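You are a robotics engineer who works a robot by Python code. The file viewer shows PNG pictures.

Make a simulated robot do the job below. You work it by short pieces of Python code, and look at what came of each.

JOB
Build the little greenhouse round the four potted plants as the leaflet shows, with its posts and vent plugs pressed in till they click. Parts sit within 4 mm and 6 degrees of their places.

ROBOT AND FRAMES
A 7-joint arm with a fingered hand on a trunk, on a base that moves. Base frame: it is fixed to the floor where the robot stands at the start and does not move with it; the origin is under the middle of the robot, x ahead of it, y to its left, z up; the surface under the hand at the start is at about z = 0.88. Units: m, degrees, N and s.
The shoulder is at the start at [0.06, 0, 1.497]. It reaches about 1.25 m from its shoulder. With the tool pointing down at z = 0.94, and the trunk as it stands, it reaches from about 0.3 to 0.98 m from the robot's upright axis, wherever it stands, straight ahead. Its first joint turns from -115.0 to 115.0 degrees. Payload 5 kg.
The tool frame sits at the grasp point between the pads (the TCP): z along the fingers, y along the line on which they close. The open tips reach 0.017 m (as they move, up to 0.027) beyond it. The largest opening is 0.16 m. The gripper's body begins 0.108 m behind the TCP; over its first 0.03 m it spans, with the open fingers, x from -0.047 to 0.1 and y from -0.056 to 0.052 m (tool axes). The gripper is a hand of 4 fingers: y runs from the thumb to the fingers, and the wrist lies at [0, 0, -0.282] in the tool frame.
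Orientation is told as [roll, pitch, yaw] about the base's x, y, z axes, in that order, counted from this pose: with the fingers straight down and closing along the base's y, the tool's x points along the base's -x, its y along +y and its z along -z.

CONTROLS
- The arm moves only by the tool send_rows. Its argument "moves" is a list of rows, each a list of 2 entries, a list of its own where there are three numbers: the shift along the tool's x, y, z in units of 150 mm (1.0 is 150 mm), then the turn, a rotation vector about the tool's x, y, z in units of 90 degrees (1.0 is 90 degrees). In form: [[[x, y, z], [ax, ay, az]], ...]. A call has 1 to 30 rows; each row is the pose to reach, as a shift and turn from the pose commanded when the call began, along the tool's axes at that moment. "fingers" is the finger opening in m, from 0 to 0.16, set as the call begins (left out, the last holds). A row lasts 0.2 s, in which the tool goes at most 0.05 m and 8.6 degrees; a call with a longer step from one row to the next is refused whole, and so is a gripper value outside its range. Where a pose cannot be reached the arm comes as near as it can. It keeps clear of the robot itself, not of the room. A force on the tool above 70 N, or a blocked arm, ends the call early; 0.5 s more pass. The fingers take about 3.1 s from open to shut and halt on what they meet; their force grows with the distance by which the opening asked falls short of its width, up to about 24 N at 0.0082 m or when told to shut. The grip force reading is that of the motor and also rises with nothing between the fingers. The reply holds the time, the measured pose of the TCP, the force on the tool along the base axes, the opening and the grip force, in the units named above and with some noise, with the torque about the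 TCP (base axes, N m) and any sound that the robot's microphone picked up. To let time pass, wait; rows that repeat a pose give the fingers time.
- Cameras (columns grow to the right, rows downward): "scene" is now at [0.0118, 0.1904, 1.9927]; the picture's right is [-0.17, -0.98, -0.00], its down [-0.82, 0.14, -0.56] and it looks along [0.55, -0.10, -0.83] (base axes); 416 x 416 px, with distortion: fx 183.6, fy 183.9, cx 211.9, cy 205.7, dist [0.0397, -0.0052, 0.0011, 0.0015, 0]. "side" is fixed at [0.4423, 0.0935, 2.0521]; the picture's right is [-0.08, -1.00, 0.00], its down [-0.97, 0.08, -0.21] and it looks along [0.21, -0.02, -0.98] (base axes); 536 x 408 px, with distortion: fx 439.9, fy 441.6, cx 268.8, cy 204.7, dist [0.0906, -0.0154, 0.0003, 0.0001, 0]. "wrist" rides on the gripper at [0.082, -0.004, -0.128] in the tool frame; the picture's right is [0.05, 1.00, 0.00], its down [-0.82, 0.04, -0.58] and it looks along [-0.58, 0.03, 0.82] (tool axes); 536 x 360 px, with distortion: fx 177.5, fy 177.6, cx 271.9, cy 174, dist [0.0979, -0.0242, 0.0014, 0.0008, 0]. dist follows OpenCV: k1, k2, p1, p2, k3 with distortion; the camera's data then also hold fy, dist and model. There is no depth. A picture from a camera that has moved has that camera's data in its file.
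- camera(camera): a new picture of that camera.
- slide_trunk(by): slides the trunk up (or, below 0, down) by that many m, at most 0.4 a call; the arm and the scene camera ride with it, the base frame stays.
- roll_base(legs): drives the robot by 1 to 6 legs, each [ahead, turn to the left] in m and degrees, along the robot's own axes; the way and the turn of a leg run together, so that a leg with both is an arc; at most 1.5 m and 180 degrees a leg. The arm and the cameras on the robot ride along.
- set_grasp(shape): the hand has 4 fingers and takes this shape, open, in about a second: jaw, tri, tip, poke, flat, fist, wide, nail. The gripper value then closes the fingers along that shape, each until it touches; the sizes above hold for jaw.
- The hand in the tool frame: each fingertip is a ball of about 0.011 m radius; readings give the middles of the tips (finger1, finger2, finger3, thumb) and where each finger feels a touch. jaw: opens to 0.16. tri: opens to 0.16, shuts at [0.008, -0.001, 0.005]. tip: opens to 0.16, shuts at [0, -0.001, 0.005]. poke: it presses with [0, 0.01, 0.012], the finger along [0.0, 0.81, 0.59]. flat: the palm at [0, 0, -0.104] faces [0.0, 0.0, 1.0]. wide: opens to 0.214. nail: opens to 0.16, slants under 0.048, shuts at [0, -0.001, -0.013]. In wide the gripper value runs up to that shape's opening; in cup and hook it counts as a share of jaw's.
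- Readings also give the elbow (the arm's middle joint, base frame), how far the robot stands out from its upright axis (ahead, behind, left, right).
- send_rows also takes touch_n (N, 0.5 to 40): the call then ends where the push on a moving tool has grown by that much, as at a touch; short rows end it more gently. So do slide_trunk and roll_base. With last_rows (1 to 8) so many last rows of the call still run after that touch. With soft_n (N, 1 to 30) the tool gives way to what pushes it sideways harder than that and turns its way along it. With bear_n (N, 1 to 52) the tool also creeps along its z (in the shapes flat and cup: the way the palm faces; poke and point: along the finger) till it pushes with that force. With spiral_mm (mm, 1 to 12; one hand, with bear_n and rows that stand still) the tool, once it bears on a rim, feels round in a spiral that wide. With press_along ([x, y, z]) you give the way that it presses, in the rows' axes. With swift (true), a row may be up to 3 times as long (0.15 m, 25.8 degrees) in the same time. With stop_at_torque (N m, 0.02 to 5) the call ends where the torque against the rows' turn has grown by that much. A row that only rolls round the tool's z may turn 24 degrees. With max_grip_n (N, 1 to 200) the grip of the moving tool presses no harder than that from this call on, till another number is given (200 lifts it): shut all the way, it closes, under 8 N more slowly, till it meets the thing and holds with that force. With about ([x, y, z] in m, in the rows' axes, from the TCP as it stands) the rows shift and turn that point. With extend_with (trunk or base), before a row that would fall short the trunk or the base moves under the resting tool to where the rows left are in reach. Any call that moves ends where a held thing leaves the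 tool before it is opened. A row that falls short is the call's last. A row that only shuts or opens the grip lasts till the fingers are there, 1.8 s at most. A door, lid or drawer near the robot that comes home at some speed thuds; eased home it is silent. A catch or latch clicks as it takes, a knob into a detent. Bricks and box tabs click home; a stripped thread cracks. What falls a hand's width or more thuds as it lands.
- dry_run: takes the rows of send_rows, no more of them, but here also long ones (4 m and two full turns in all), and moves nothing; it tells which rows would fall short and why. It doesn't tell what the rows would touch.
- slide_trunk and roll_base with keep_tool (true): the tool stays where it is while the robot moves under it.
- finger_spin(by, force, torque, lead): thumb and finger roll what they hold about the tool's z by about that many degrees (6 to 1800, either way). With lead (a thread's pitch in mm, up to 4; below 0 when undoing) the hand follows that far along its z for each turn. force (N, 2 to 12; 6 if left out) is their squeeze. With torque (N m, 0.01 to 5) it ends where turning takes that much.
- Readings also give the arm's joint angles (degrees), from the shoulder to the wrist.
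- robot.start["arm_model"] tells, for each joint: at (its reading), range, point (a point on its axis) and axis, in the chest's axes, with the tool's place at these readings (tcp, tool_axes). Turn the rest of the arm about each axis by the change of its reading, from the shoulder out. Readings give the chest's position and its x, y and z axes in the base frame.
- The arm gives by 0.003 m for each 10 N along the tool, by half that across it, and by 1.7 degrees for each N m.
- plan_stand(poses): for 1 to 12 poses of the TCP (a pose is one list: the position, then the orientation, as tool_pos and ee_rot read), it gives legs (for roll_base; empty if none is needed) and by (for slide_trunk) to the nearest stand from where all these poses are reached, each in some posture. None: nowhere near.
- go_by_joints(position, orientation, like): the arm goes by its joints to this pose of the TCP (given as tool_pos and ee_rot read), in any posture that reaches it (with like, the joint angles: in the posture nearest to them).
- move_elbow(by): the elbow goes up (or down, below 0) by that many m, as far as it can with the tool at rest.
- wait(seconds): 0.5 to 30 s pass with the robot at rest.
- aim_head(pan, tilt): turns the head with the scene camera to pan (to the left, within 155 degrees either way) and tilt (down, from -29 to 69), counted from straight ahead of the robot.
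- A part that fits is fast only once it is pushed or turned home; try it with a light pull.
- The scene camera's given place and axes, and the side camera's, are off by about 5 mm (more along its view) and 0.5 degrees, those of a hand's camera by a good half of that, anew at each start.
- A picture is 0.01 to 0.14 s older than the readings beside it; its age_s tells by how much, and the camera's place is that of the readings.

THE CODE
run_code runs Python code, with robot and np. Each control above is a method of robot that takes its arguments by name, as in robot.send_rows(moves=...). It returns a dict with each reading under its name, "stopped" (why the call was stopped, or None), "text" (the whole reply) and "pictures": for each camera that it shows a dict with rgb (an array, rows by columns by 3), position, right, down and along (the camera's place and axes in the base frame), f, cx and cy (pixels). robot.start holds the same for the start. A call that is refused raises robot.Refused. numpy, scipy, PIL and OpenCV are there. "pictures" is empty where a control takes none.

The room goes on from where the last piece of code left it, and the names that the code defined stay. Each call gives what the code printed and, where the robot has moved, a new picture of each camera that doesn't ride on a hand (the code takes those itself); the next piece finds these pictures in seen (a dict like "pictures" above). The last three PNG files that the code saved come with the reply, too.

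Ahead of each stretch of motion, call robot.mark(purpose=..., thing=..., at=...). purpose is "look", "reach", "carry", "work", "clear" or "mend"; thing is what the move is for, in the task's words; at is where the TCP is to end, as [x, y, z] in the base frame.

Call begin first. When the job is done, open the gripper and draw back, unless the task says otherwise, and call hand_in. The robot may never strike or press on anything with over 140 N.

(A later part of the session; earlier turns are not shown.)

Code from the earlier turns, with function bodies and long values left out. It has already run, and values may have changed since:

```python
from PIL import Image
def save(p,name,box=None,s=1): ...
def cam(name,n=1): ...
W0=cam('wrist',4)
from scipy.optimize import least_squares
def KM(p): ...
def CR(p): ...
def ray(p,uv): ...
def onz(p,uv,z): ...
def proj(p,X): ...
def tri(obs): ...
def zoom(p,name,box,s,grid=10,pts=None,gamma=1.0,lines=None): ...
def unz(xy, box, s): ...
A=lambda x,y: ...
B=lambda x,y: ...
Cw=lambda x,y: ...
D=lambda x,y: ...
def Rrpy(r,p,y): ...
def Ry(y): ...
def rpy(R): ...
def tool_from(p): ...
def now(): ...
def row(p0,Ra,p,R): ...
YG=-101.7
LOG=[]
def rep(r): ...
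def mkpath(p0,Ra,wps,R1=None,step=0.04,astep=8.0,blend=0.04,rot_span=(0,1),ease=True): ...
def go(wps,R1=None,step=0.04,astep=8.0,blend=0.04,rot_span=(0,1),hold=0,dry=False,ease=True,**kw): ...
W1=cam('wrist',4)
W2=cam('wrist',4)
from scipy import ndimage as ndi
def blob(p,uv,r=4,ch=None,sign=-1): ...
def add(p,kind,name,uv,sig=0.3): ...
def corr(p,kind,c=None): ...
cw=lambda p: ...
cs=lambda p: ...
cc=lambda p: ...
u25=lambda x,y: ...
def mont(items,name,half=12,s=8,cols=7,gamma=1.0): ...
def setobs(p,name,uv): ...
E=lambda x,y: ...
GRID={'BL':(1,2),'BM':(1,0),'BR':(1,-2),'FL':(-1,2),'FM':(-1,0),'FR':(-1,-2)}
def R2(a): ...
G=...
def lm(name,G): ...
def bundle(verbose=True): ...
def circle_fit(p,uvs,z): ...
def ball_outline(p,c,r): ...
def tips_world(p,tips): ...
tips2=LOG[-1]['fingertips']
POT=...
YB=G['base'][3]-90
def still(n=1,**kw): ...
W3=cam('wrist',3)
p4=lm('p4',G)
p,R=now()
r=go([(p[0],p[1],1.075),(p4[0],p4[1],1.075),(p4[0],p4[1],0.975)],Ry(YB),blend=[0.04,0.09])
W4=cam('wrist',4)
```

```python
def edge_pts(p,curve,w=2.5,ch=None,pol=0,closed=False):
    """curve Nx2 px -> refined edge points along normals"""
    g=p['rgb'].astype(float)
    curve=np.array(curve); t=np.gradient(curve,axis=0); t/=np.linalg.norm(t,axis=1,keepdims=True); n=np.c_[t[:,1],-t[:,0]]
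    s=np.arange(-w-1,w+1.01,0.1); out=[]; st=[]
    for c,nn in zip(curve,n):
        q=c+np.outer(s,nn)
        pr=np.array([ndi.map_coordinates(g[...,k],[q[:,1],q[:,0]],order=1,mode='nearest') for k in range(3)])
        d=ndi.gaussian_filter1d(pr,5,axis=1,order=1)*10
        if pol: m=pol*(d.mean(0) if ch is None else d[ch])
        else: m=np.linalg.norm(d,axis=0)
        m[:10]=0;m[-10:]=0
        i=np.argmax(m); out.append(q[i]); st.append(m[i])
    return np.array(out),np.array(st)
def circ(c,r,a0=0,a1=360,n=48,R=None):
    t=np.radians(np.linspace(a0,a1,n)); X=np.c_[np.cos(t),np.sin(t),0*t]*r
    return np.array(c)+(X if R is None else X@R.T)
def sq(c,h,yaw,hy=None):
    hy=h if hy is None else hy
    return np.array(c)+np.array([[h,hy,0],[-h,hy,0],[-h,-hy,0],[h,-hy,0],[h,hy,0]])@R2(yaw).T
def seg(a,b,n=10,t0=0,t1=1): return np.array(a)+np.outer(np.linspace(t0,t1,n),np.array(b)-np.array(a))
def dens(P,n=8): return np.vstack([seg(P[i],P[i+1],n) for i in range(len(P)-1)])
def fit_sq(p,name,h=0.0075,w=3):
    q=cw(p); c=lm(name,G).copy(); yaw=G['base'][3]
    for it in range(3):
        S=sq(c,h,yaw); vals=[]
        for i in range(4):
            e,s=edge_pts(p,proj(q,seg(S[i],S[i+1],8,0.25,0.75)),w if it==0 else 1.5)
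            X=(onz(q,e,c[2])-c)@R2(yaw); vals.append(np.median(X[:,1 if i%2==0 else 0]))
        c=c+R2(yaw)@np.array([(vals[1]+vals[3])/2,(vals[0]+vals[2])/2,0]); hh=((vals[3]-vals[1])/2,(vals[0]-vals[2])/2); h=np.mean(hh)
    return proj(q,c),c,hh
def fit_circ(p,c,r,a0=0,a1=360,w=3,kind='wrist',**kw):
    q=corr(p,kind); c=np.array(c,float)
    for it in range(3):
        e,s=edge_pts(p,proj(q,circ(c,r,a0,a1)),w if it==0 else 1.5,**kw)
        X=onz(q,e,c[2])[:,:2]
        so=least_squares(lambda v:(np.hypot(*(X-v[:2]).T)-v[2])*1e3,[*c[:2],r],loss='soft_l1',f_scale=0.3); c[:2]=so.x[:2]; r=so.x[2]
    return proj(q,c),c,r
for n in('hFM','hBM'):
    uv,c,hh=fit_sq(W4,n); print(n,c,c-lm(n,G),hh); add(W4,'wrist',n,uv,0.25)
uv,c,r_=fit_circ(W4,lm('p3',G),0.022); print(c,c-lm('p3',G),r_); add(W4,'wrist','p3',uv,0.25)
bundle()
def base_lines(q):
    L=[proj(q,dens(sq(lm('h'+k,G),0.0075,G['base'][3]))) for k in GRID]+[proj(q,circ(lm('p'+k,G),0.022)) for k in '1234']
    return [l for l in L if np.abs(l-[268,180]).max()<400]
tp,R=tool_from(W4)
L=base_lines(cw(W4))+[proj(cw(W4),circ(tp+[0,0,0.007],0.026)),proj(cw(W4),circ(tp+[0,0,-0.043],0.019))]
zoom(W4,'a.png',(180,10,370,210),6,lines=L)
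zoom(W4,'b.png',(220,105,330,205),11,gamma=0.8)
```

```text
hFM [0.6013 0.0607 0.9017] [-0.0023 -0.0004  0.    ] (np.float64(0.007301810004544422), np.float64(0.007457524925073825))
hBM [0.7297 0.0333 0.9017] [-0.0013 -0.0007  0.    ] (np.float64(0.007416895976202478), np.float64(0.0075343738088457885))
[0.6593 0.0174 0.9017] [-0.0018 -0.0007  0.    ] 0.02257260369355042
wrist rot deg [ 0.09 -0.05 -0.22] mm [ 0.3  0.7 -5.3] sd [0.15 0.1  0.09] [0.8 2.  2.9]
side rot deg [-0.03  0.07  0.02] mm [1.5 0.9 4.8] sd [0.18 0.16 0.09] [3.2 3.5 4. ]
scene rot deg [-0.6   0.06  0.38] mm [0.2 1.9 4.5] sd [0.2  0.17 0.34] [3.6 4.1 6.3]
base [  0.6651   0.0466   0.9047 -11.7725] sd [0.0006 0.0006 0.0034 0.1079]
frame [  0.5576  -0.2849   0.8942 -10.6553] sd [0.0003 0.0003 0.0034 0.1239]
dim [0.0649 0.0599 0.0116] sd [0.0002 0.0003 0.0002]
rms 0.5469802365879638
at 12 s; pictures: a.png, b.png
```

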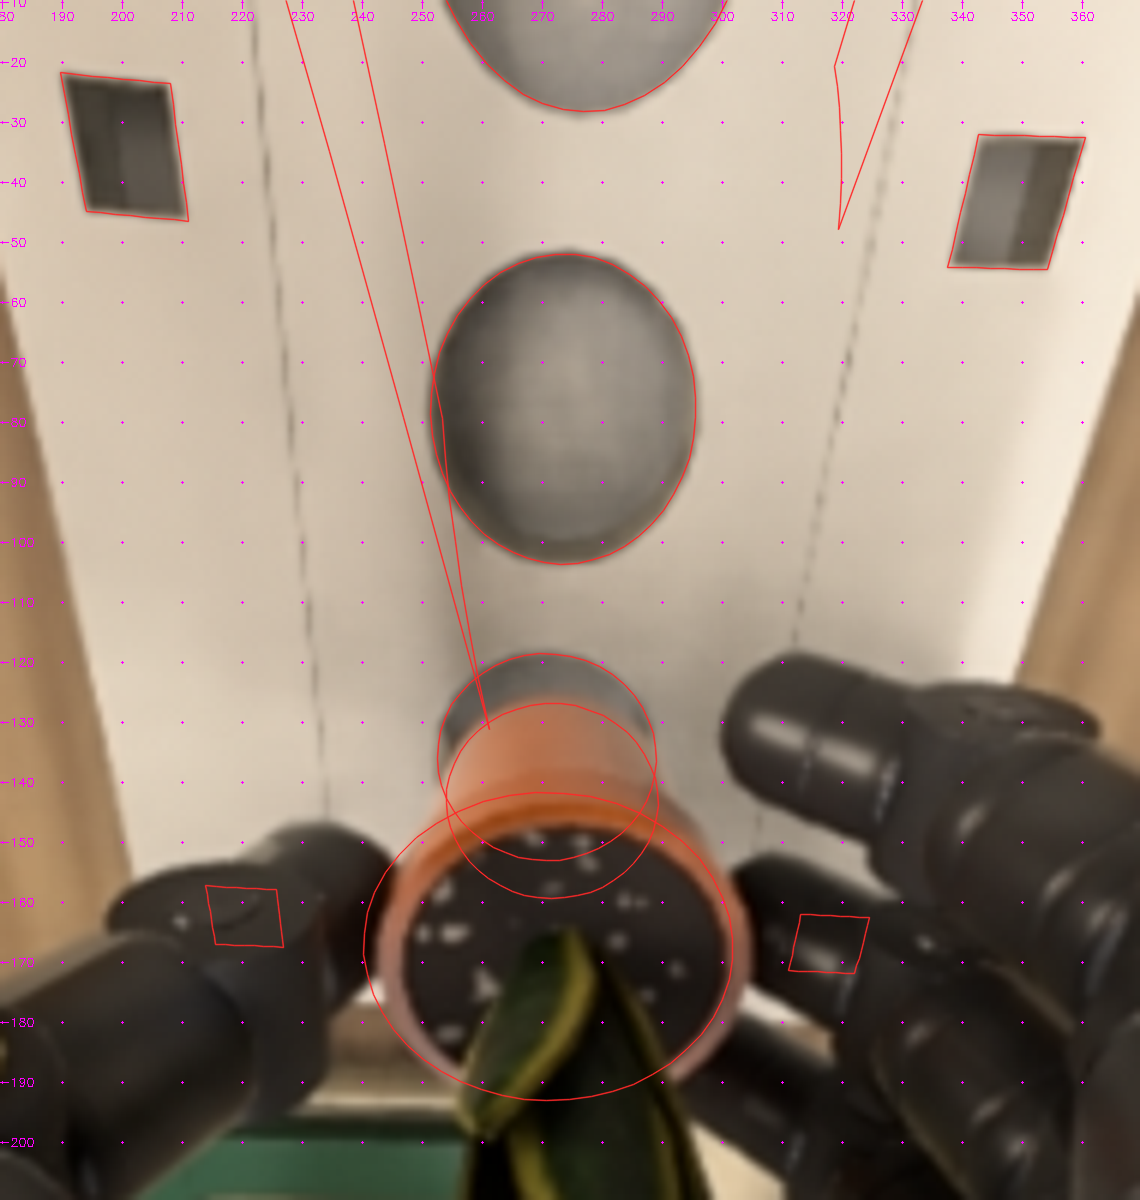

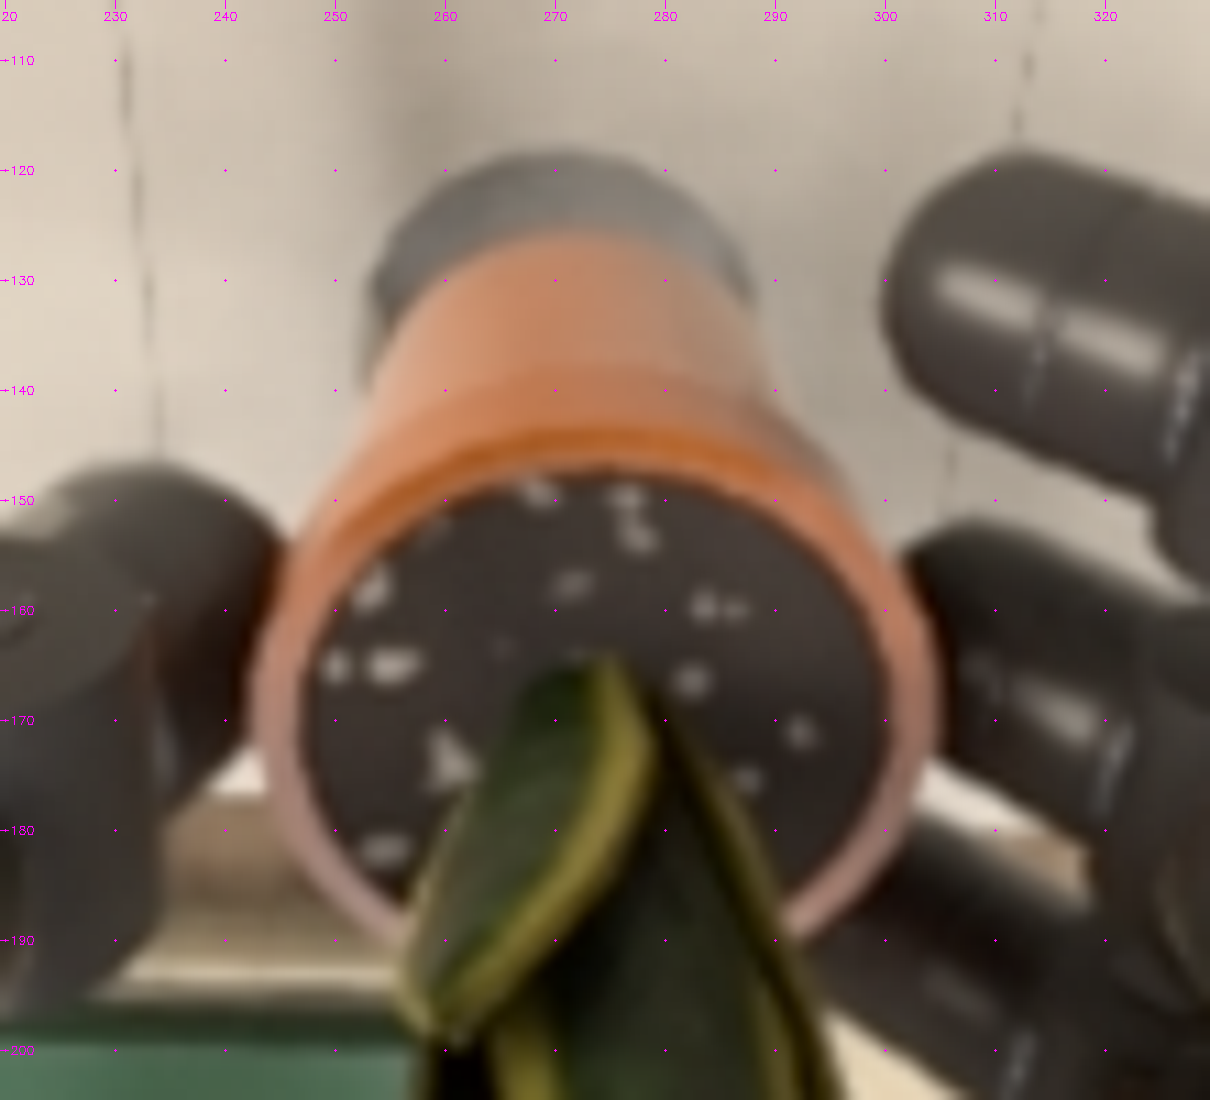

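```python
p4=lm('p4',G); print(p4)
r=go([(p4[0]-0.0005,p4[1],0.958),(p4[0]-0.0005,p4[1],0.928)],Ry(G['base'][3]-90),step=0.005,blend=0.008,touch_n=2.5,ease=False)
print(r['fingertips'])
W5=cam('wrist',3)
zoom(W5,'a.png',(150,40,400,260),5,gamma=0.8,lines=[proj(cw(W5),circ(lm('p'+k,G),0.0225)) for k in '34'])
```

```text
[ 0.6468 -0.0414  0.9047]
stopped: None | t=13.9 tool_pos=[0.6464, -0.0422, 0.9278] ee_rot=[0.2, 0.1, -102.0] ft_force=[-1.0, 0.0, 0.5] moment=[0.01, -0.04, 0.0] grip_width=0.0426 grasp_force=1.4
    touch : [None, [0.0015, 0.0236, 0.0048], None, [0.0015, -0.0236, 0.0012]]
    joints allow a turn about the tool's z of : [270.0, -290.0]
   at [ 0.6461 -0.0416  0.9284] [   0.08    0.15 -101.99] joints [8.2, 64.6, 3.3, 118.5, 42.9, -4.3, -37.5]
[[0.0299, 0.0318, 0.0061], [-0.0003, 0.0335, 0.006], [-0.0296, 0.0319, 0.0058], [-0.0004, -0.0342, 0.0038]]
at 14 s; pictures: scene, side, a.png
```

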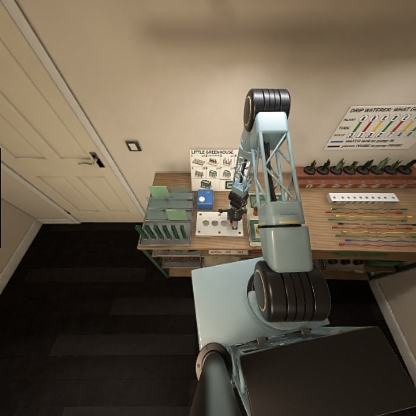

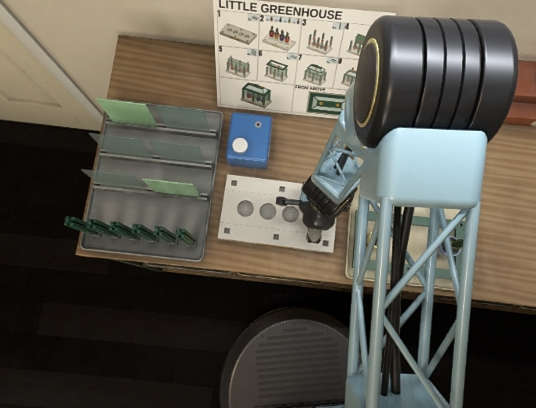

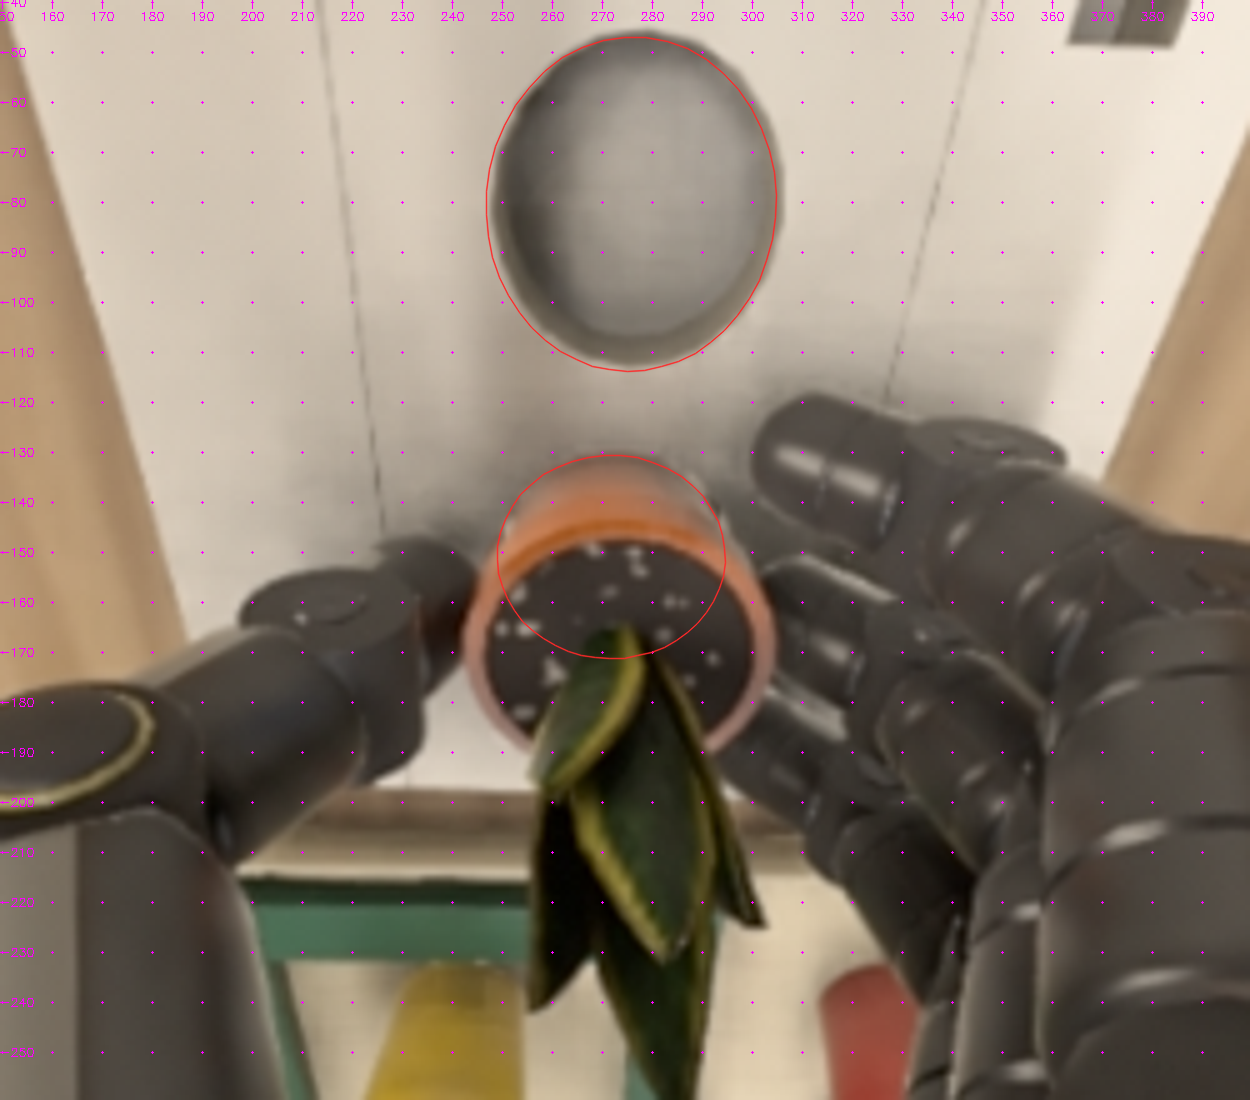

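```python
uv,c,r_=fit_circ(W5,lm('p3',G),0.0225); print(c-lm('p3',G),r_)
q=cw(W5)
zoom(W5,'a.png',(235,35,400,125),8,gamma=0.9,lines=[proj(q,circ(c+[0,0,-d],r_,200,320)) for d in (0,0.01,0.02)])
zoom(W5,'b.png',(235,0,400,125),8,gamma=0.9)
for i in range(3):
    p,R=now(); print(p,rpy(R))
print(tool_from(W5)[0])
```

```text
[0.0012 0.0006 0.    ] 0.022395940243725317
[ 0.6461 -0.0416  0.9284] [   0.0802    0.152  -101.9866]
[ 0.6461 -0.0416  0.9284] [   0.0802    0.152  -101.9866]
[ 0.6461 -0.0416  0.9284] [   0.0802    0.152  -101.9866]
[ 0.6461 -0.0416  0.9284]
at 14 s; pictures: a.png, b.png
```

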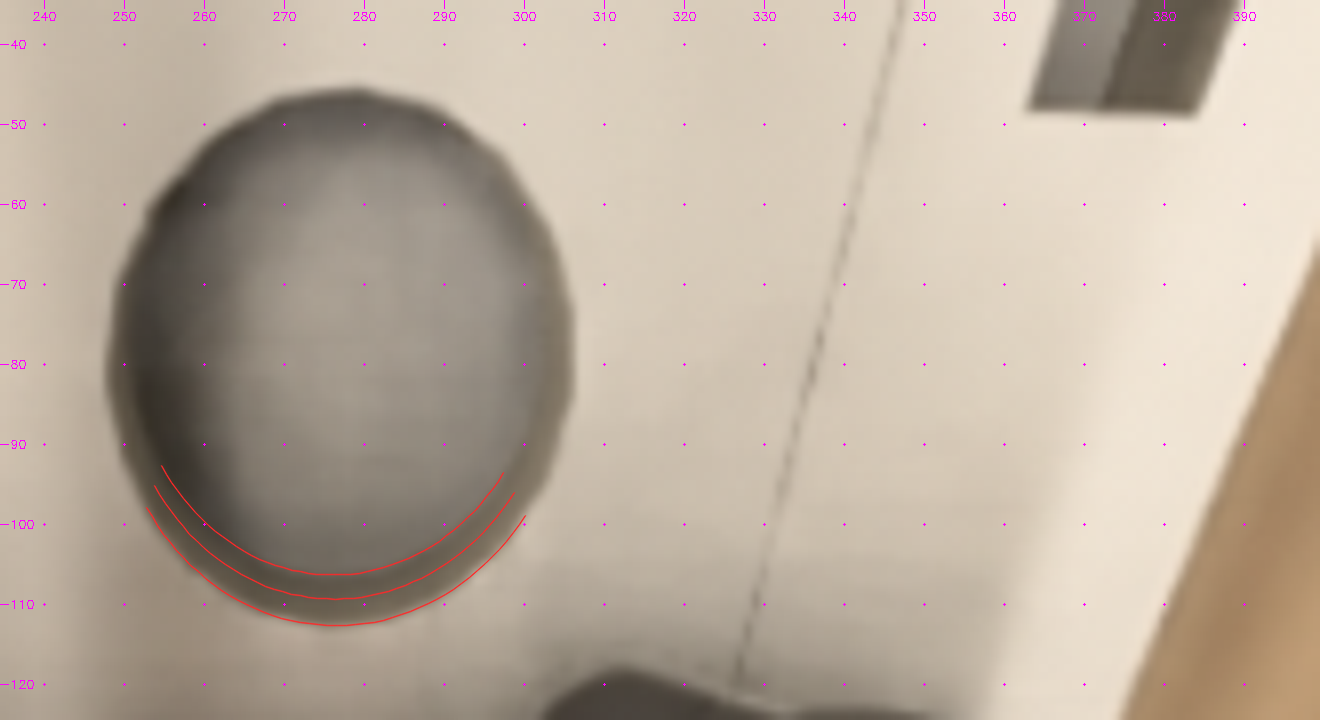

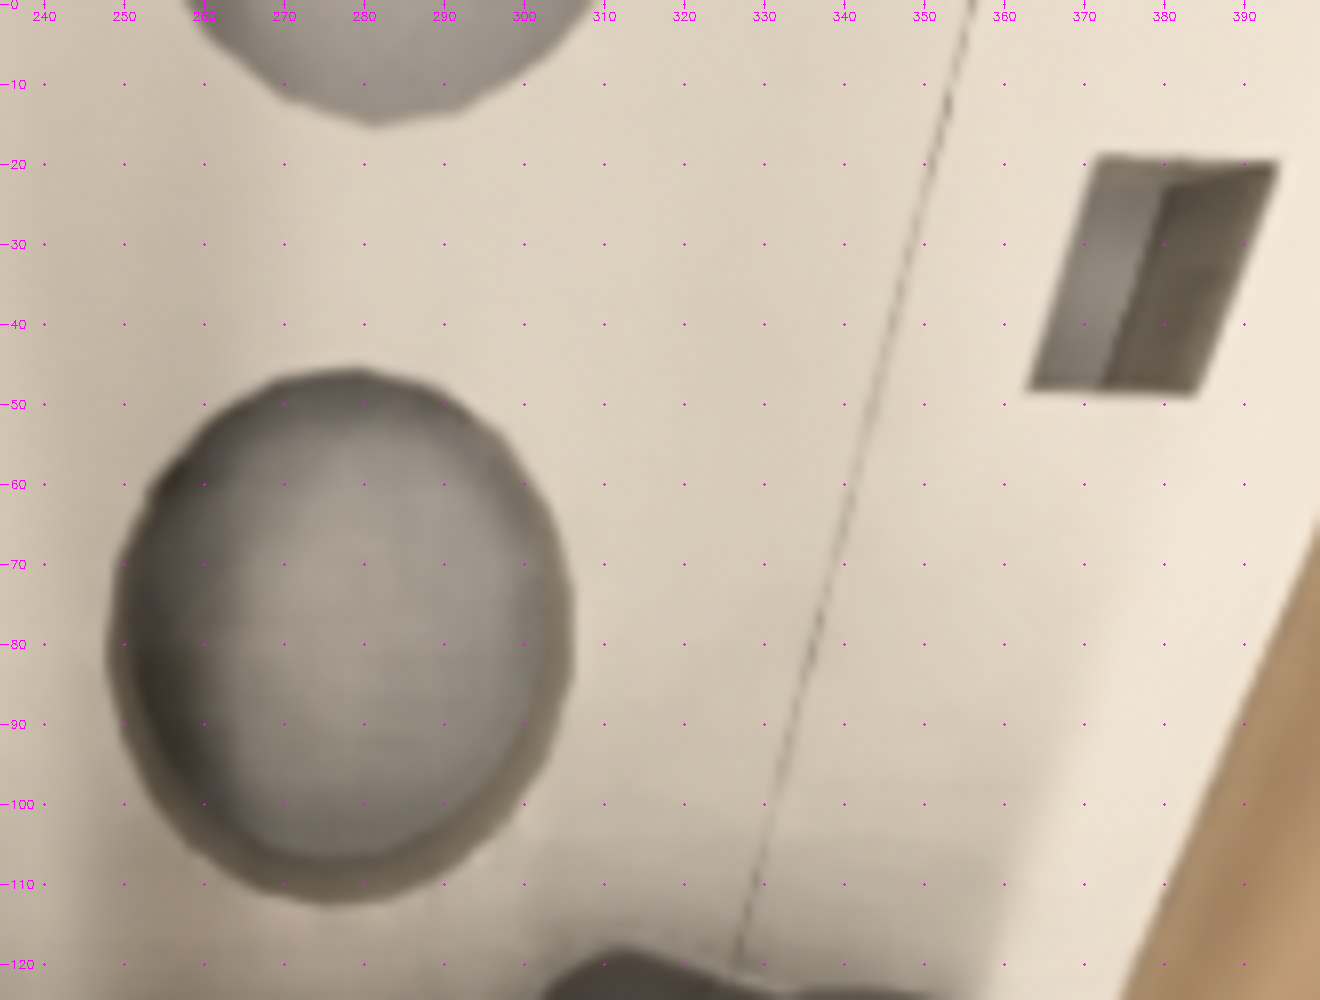

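```python
add(W5,'wrist','p3',uv,0.6)
uv,c,hh=fit_sq(W5,'hBM'); print(c-lm('hBM',G)); add(W5,'wrist','hBM',uv,0.6)
bundle()
ZR=0.936
for nm,pics in (('blue',[(W1,-20,340),(W0,90,270),(W2,0,170)]),('yellow',[(W2,-60,220),(W3,-30,190)]),('red',[(W2,30,290),(W0,120,270)])):
    for p,a0,a1 in pics:
        uv,c,r_=fit_circ(p,[*POT[nm],ZR],0.0225,a0,a1,w=1.5)
        print(nm,c,r_)
ims=[]
for nm,p in (('blue',W1),('yellow',W2),('red',W2),('blue',W2)):
    u,v=proj(cw(p),[*POT[nm],ZR]); ims.append(zoom(p,None,(int(u)-35,int(v)-35,int(u)+35,int(v)+35),5,grid=0,lines=[proj(cw(p),circ([*POT[nm],ZR],0.026))]))
Image.fromarray(np.hstack(ims)).save('a.png')
```

```text
[0.0014 0.0007 0.    ]
wrist rot deg [ 0.27  0.04 -0.14] mm [-0.4  1.8 -4.9] sd [0.16 0.1  0.09] [0.8 2.2 3. ]
side rot deg [-0.03  0.08  0.02] mm [1.8 0.9 5.4] sd [0.18 0.16 0.09] [3.2 3.5 4.2]
scene rot deg [-0.58  0.07  0.37] mm [0.3 1.8 4.9] sd [0.21 0.17 0.34] [3.6 4.1 6.4]
base [  0.6649   0.0462   0.9056 -11.76  ] sd [0.0006 0.0006 0.0036 0.1096]
frame [  0.5575  -0.2849   0.8946 -10.6828] sd [0.0003 0.0003 0.0037 0.1243]
dim [0.0648 0.0598 0.0117] sd [0.0002 0.0003 0.0002]
rms 0.719248380395409
  out wrist hBM [378.1  34.6] [-1.89  1.29]
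blue [ 0.543  -0.3709  0.936 ] 0.023815919067530604
blue [ 0.545  -0.3691  0.936 ] 0.023933755904652798
blue [ 0.5405 -0.3726  0.936 ] 0.022073219979743756
yellow [ 0.5731 -0.1997  0.936 ] 0.02227466214197293
yellow [ 0.5733 -0.2011  0.936 ] 0.02289511798070679
red [ 0.7057 -0.2196  0.936 ] 0.022470645609697033
red [ 0.7097 -0.214   0.936 ] 0.02357959892996589
at 14 s; pictures: a.png
```

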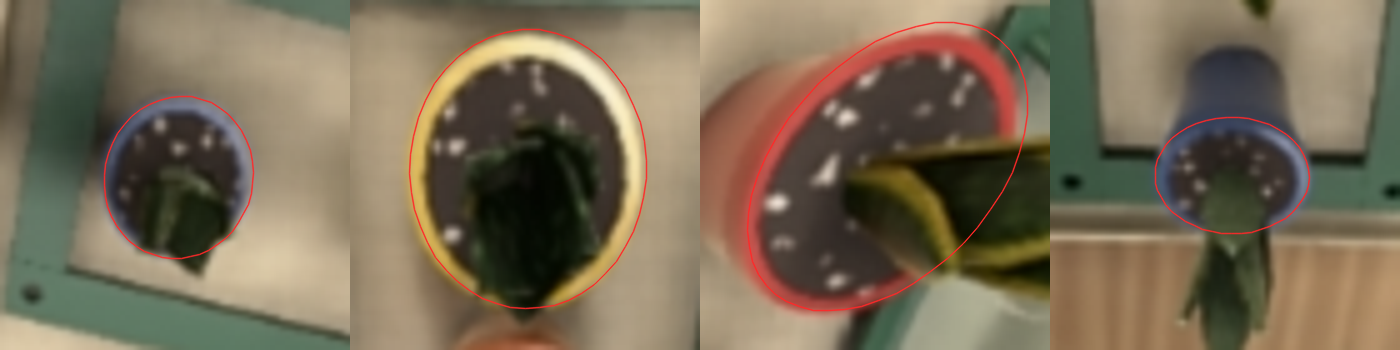

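```python
POT['blue']=np.array([0.5410,-0.3712]); POT['yellow']=np.array([0.5732,-0.2000]); POT['red']=np.array([0.7060,-0.2194])
YB=G['base'][3]-90
p,R=now()
robot.mark(purpose='clear',thing='orange potted plant',at=[p[0],p[1],1.04])
still(1,fingers=0.072)
robot.mark(purpose='reach',thing='blue potted plant',at=[*POT['blue'],0.927])
r=go([(p[0],p[1],1.05),(*POT['blue'],1.05),(*POT['blue'],0.927)],Ry(YB),blend=[0.06,0.07],step=0.045)
W6=cam('wrist',3)
tp,R=tool_from(W6)
zoom(W6,'a.png',(150,40,400,260),5,gamma=0.8,lines=[proj(cw(W6),circ([tp[0],tp[1],ZR],0.026))])
```

```text
stopped: None | t=15.6 tool_pos=[0.6468, -0.0423, 0.9282] ee_rot=[0.3, 0.1, -102.0] ft_force=[0.0, 0.3, -0.6] moment=[-0.01, 0.0, 0.01] grip_width=0.0707 grasp_force=0.1
    mean force : [-0.03, 0.22, 0.01]
    joints allow a turn about the tool's z of : [270.0, -290.0]
   tips [[0.0296, 0.0469, 0.006], [0.0, 0.046, 0.0069], [-0.0294, 0.0465, 0.0059], [0.0, -0.0479, 0.0038]]
stopped: None | t=18.8 tool_pos=[0.5418, -0.3741, 0.9274] ee_rot=[-0.2, -0.1, -101.8] ft_force=[0.3, 0.5, -0.2] moment=[0.02, -0.01, 0.01] grip_width=0.071 grasp_force=0.0
    joints allow a turn about the tool's z of : [280.0, -210.0]
   at [ 0.5429 -0.3735  0.9274] [  -0.16   -0.19 -101.81] joints [42.4, 65.1, -1.9, 112.2, 28.4, 3.1, -59.6]
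at 19 s; pictures: scene, side, a.png
```

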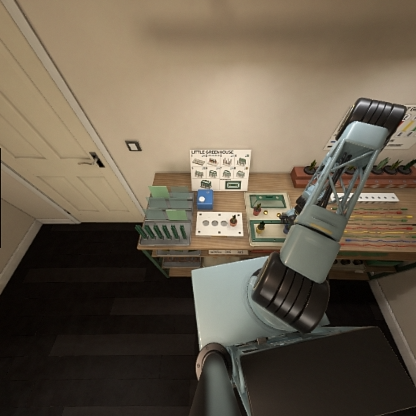

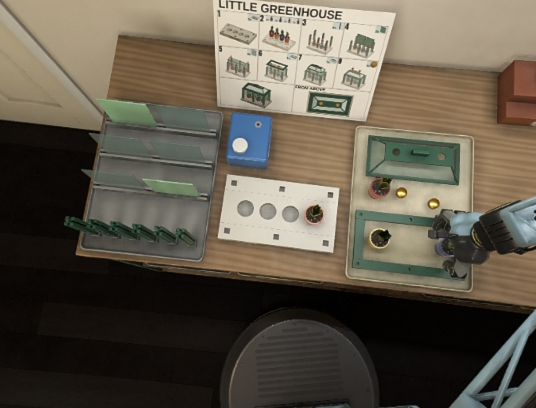

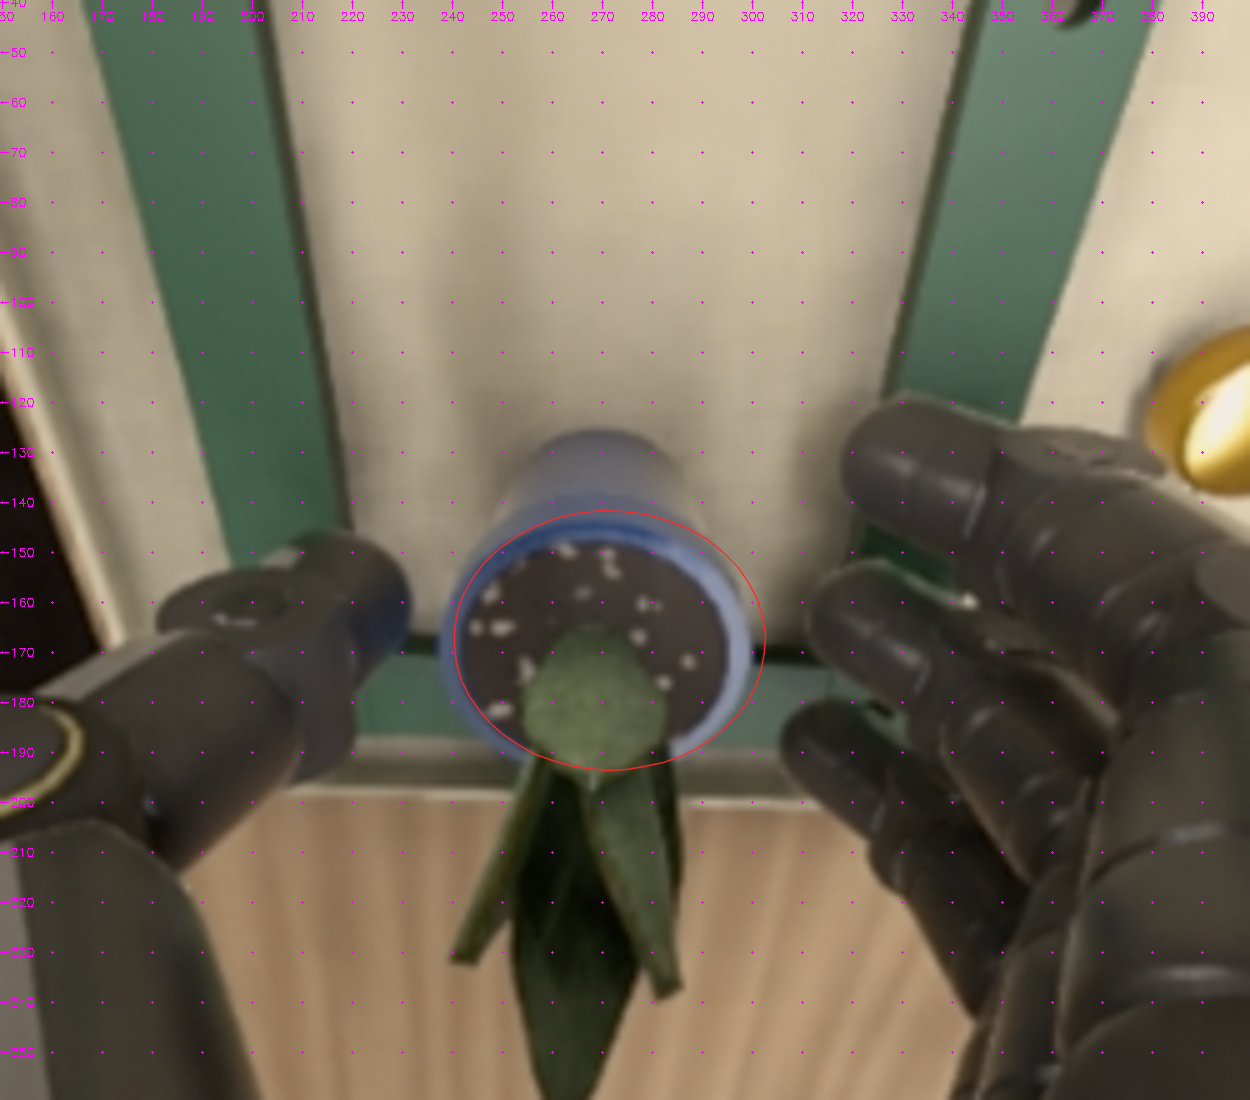

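```python
import re,ast
def drytips(sh):
    t=robot.dry_run(moves=[[[float(v)/0.15 for v in sh],[0,0,0]]])['text']
    return np.array(ast.literal_eval(t[t.index('[[',t.index('fingertips at')):].split('\n')[0]))
def cmdR():
    ax=[]
    for k in range(3):
        e=np.zeros(3); e[k]=1.9
        ax.append((drytips(e).mean(0)-drytips(-e).mean(0))/3.8)
    u,s,vt=np.linalg.svd(np.array(ax).T); return u@vt
Rc=cmdR(); print(rpy(Rc), rpy(now()[1]))
print(drytips([0,0,0]), tips_world(W6,LOG[-1]['fingertips']))
r=still(1,fingers=0.038)
```

```text
Traceback (most recent call last):
  File "code20", line 12, in <module>
    Rc=cmdR(); print(rpy(Rc), rpy(now()[1]))
  File "code20", line 10, in cmdR
    ax.append((drytips(e).mean(0)-drytips(-e).mean(0))/3.8)
               ~~~~~~~^^^
  File "code20", line 4, in drytips
    t=robot.dry_run(moves=[[[float(v)/0.15 for v in sh],[0,0,0]]])['text']
      ~~~~~~~~~~~~~^^^^^^^^^^^^^^^^^^^^^^^^^^^^^^^^^^^^^^^^^^^^^^^
Refused: 12.666666666666666 is not a number from -10 to 10
at 19 s; pictures: none, as the robot has not moved
```

```python
def cmdR():
    ax=[]
    for k in range(3):
        e=np.zeros(3); e[k]=1.45
        ax.append((drytips(e).mean(0)-drytips(-e).mean(0))/2.9)
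    u,s,vt=np.linalg.svd(np.array(ax).T); return u@vt
import time; t0=time.time()
Rc=cmdR(); print(rpy(Rc), rpy(now()[1]),time.time()-t0)
print(drytips([0,0,0]), tips_world(W6,LOG[-1]['fingertips']))
r=still(1,fingers=0.038)
```

```text
[  -0.0753   -0.2903 -101.6784] [  -0.1579   -0.1916 -101.811 ] 6.380762338638306
[[ 0.592 -0.353  0.921]
 [ 0.586 -0.382  0.92 ]
 [ 0.58  -0.411  0.921]
 [ 0.494 -0.363  0.923]] [[ 0.5948 -0.3541  0.9211]
 [ 0.5879 -0.3829  0.9203]
 [ 0.5823 -0.4118  0.9214]
 [ 0.496  -0.3637  0.9237]]
stopped: None | t=20.4 tool_pos=[0.5424, -0.3728, 0.9285] ee_rot=[-0.1, -0.1, -101.8] ft_force=[-0.9, 0.2, 1.3] moment=[-0.04, 0.01, -0.01] grip_width=0.0379 grasp_force=6.4
    mean force : [-0.54, 0.32, 0.45]
    touch : [None, [0.0011, 0.029, 0.0041], None, [0.0012, -0.0176, 0.0033]]
    joints allow a turn about the tool's z of : [280.0, -210.0]
   tips [[0.0298, 0.0227, 0.0036], [-0.0012, 0.0359, 0.0074], [-0.0305, 0.0217, 0.0042], [-0.0006, -0.0285, 0.0031]]
at 20 s; pictures: scene, side
```

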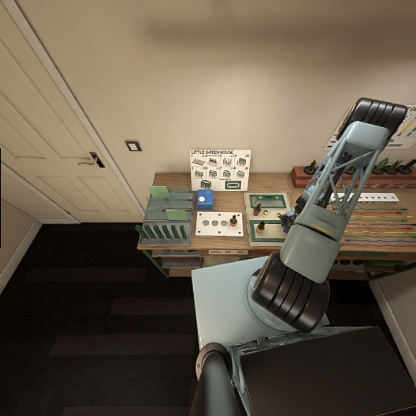

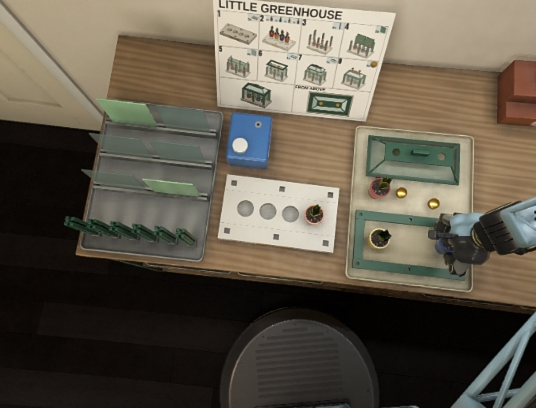

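```python
def sync():
    global CMD
    ax=[];cs_=[]
    for k in range(3):
        e=np.zeros(3); e[k]=1.45
        a,b=drytips(e).mean(0),drytips(-e).mean(0); ax.append((a-b)/2.9); cs_.append((a+b)/2)
    u,s,vt=np.linalg.svd(np.array(ax).T); R=u@vt
    CMD=[np.mean(cs_,0)-R@np.mean(LOG[-1]['fingertips'],0),R]
    p,Rm=now(); print('   sync cmd',CMD[0],rpy(R).round(2),' meas-cmd mm',((p-CMD[0])*1e3).round(1),(rpy(Rm)-rpy(R)).round(2))
def send(path,**kw):
    global CMD
    rows=[row(CMD[0],CMD[1],p,R) for p,R in path]
    r=rep(robot.send_rows(moves=rows,**kw))
    if r['stopped'] or any(k in kw for k in('bear_n','soft_n','spiral_mm')): sync()
    else: CMD=[np.array(path[-1][0]),path[-1][1]]
    p,R=now(); print('   at',p,rpy(R).round(2),'err mm',((p-CMD[0])*1e3).round(1),'joints',r['joint angles'])
    return r
def go(wps,R1=None,step=0.04,astep=8.0,blend=0.04,rot_span=(0,1),hold=0,dry=False,ease=True,**kw):
    path=mkpath(CMD[0],CMD[1],wps,R1,step,astep,blend,rot_span,ease); path+=[path[-1]]*hold
    if dry: print(len(path),robot.dry_run(moves=[row(CMD[0],CMD[1],p,R) for p,R in path])['text']); return
    return send(path,**kw)
sync()
p3=lm('p3',G)
robot.mark(purpose='carry',thing='blue potted plant',at=[p3[0],p3[1],0.928])
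p=CMD[0]
r=go([(p[0],p[1],1.08),(p3[0],p3[1],1.08),(p3[0],p3[1],0.965)],Ry(YB),blend=[0.09,0.04],step=0.045)
print(r['fingertips'])
W7=cam('wrist',3)
def potview(W,k,name='a.png'):
    tp,R=tool_from(W); q=cw(W)
    zoom(W,name,(170,10,380,215),5,lines=[proj(q,circ(lm('p'+j,G),0.0225)) for j in k]+[proj(q,circ(tp+[0,0,0.007],0.026)),proj(q,circ(tp+[0,0,-0.043],0.019))])
potview(W7,'23')
```

```text
sync cmd [ 0.5415 -0.3723  0.9273] [  -0.08   -0.29 -101.68]  meas-cmd mm [-0.1  1.   1.3] [-0.07  0.2  -0.28]
stopped: None | t=24.1 tool_pos=[0.6577, 0.016, 0.9656] ee_rot=[0.2, -0.2, -101.8] ft_force=[-0.4, 0.5, -0.4] moment=[0.0, 0.04, 0.0] grip_width=0.039 grasp_force=3.6
    touch : [None, [0.0008, 0.0249, 0.0048], None, [0.0004, -0.0218, 0.0029]]
    joints allow a turn about the tool's z of : [320.0, -350.0]
   at [0.6572 0.0158 0.9653] [   0.06   -0.05 -101.82] err mm [-1.6 -1.2  0.3] joints [-2.0, 59.9, -0.3, 119.8, 38.4, 0.3, -24.6]
[[0.0301, 0.0277, 0.0064], [0.0002, 0.0332, 0.0069], [-0.0296, 0.0282, 0.0056], [-0.0003, -0.0328, 0.004]]
at 24 s; pictures: scene, side, a.png
```

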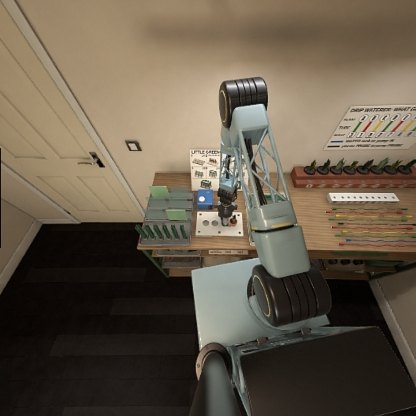

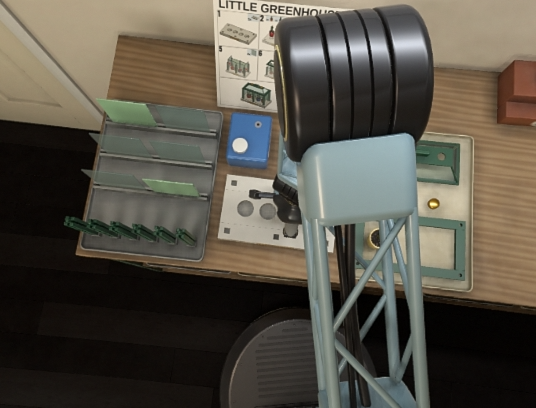

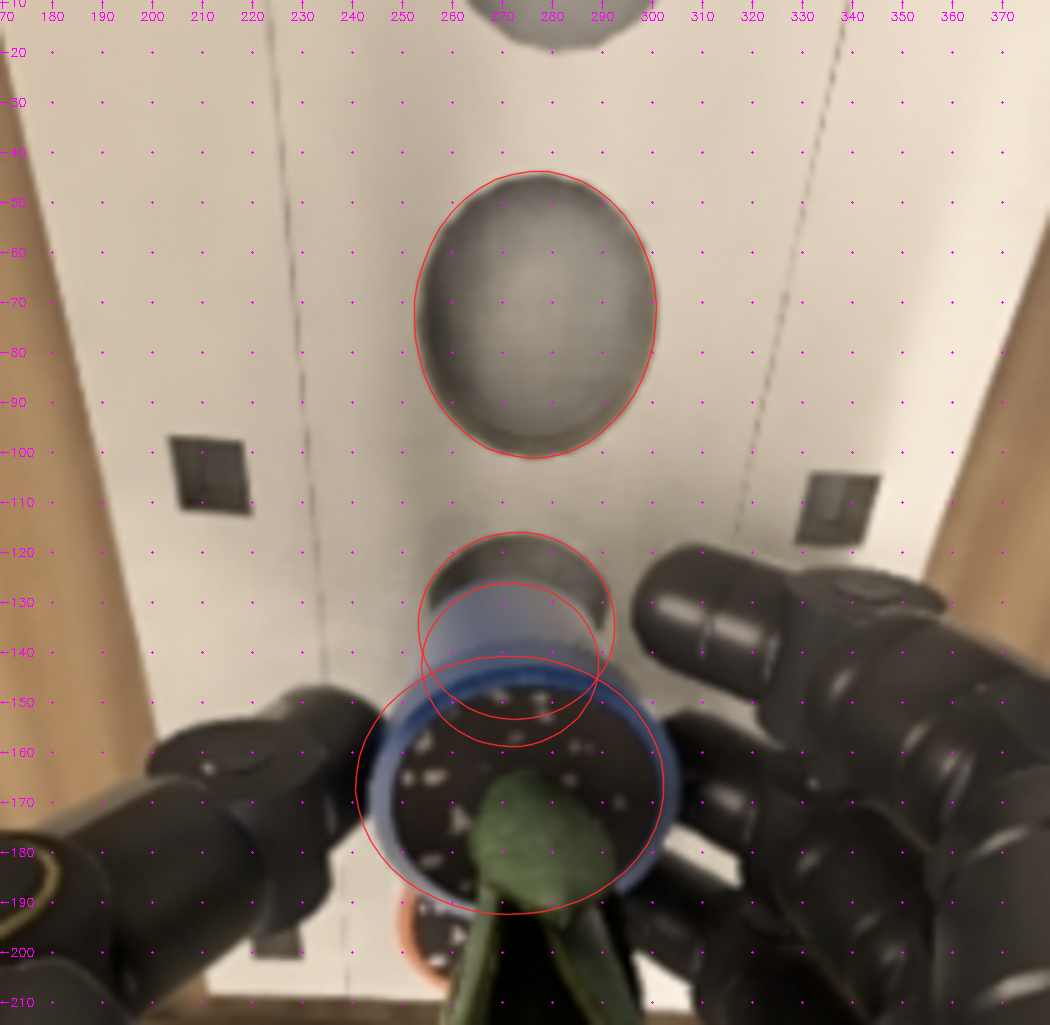

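```python
for n in('hFM','hBM'):
    uv,c,hh=fit_sq(W7,n); print(n,(c-lm(n,G))*1e3,hh); add(W7,'wrist',n,uv,0.3)
uv,c,r_=fit_circ(W7,lm('p2',G),0.022); print((c-lm('p2',G))*1e3,r_); add(W7,'wrist','p2',uv,0.3)
r=go([(p3[0]+0.0003,p3[1]+0.0003,0.9282)],Ry(YB),step=0.005,touch_n=2.5,ease=False)
W8=cam('wrist',2); potview(W8,'23')
if r['tool_pos'][2]<0.932:
    p=CMD[0].copy()
    robot.mark(purpose='clear',thing='blue potted plant',at=[p[0],p[1],1.04])
    still(1,fingers=0.072)
    robot.mark(purpose='reach',thing='yellow potted plant',at=[*POT['yellow'],0.927])
    r=go([(p[0],p[1],1.05),(*POT['yellow'],1.05),(*POT['yellow'],0.927)],Ry(YB),blend=[0.05,0.07],step=0.045)
    W9=cam('wrist',3); tp,R=tool_from(W9)
    zoom(W9,'b.png',(150,40,400,260),4,gamma=0.8,lines=[proj(cw(W9),circ([tp[0],tp[1],ZR],0.026))])
```

```text
hFM [ 0.5186 -0.2418  0.    ] (np.float64(0.007258552378226844), np.float64(0.00725864926356039))
hBM [ 0.3443 -0.302   0.    ] (np.float64(0.00725603793040573), np.float64(0.007382249840788689))
[ 0.4574 -0.2958  0.    ] 0.022275769469203042
stopped: None | t=26.0 tool_pos=[0.6588, 0.0177, 0.9284] ee_rot=[0.2, -0.1, -101.8] ft_force=[-0.1, -0.1, 0.9] moment=[0.03, -0.05, -0.01] grip_width=0.039 grasp_force=2.7
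    touch : [None, [0.0009, 0.0251, 0.0063], None, [0.0004, -0.022, 0.0027]]
    joints allow a turn about the tool's z of : [260.0, -280.0]
   at [0.6594 0.0169 0.9269] [   0.18   -0.02 -101.79] err mm [ 0.3 -0.4 -1.3] joints [-0.7, 64.4, 1.3, 117.1, 37.7, -2.0, -24.6]
stopped: None | t=27.6 tool_pos=[0.6589, 0.0175, 0.9282] ee_rot=[0.2, -0.1, -101.8] ft_force=[0.2, 0.6, -0.4] moment=[-0.01, -0.01, 0.02] grip_width=0.0711 grasp_force=0.1
    mean force : [-0.3, 0.08, 0.33]
    joints allow a turn about the tool's z of : [260.0, -280.0]
   tips [[0.0294, 0.0463, 0.0049], [-0.0002, 0.0464, 0.0057], [-0.029, 0.0453, 0.0066], [-0.0007, -0.0476, 0.0042]]
stopped: None | t=30.5 tool_pos=[0.5738, -0.2001, 0.9287] ee_rot=[0.1, 0.0, -101.9] ft_force=[-0.3, -0.8, -0.2] moment=[0.01, 0.01, -0.02] grip_width=0.0712 grasp_force=0.0
    joints allow a turn about the tool's z of : [300.0, -270.0]
   at [ 0.5745 -0.199   0.9284] [   0.18   -0.   -101.8 ] err mm [1.3 1.  1.4] joints [28.9, 64.5, 3.2, 121.9, 24.2, -7.1, -39.6]
at 31 s; pictures: scene, side, a.png, b.png
```

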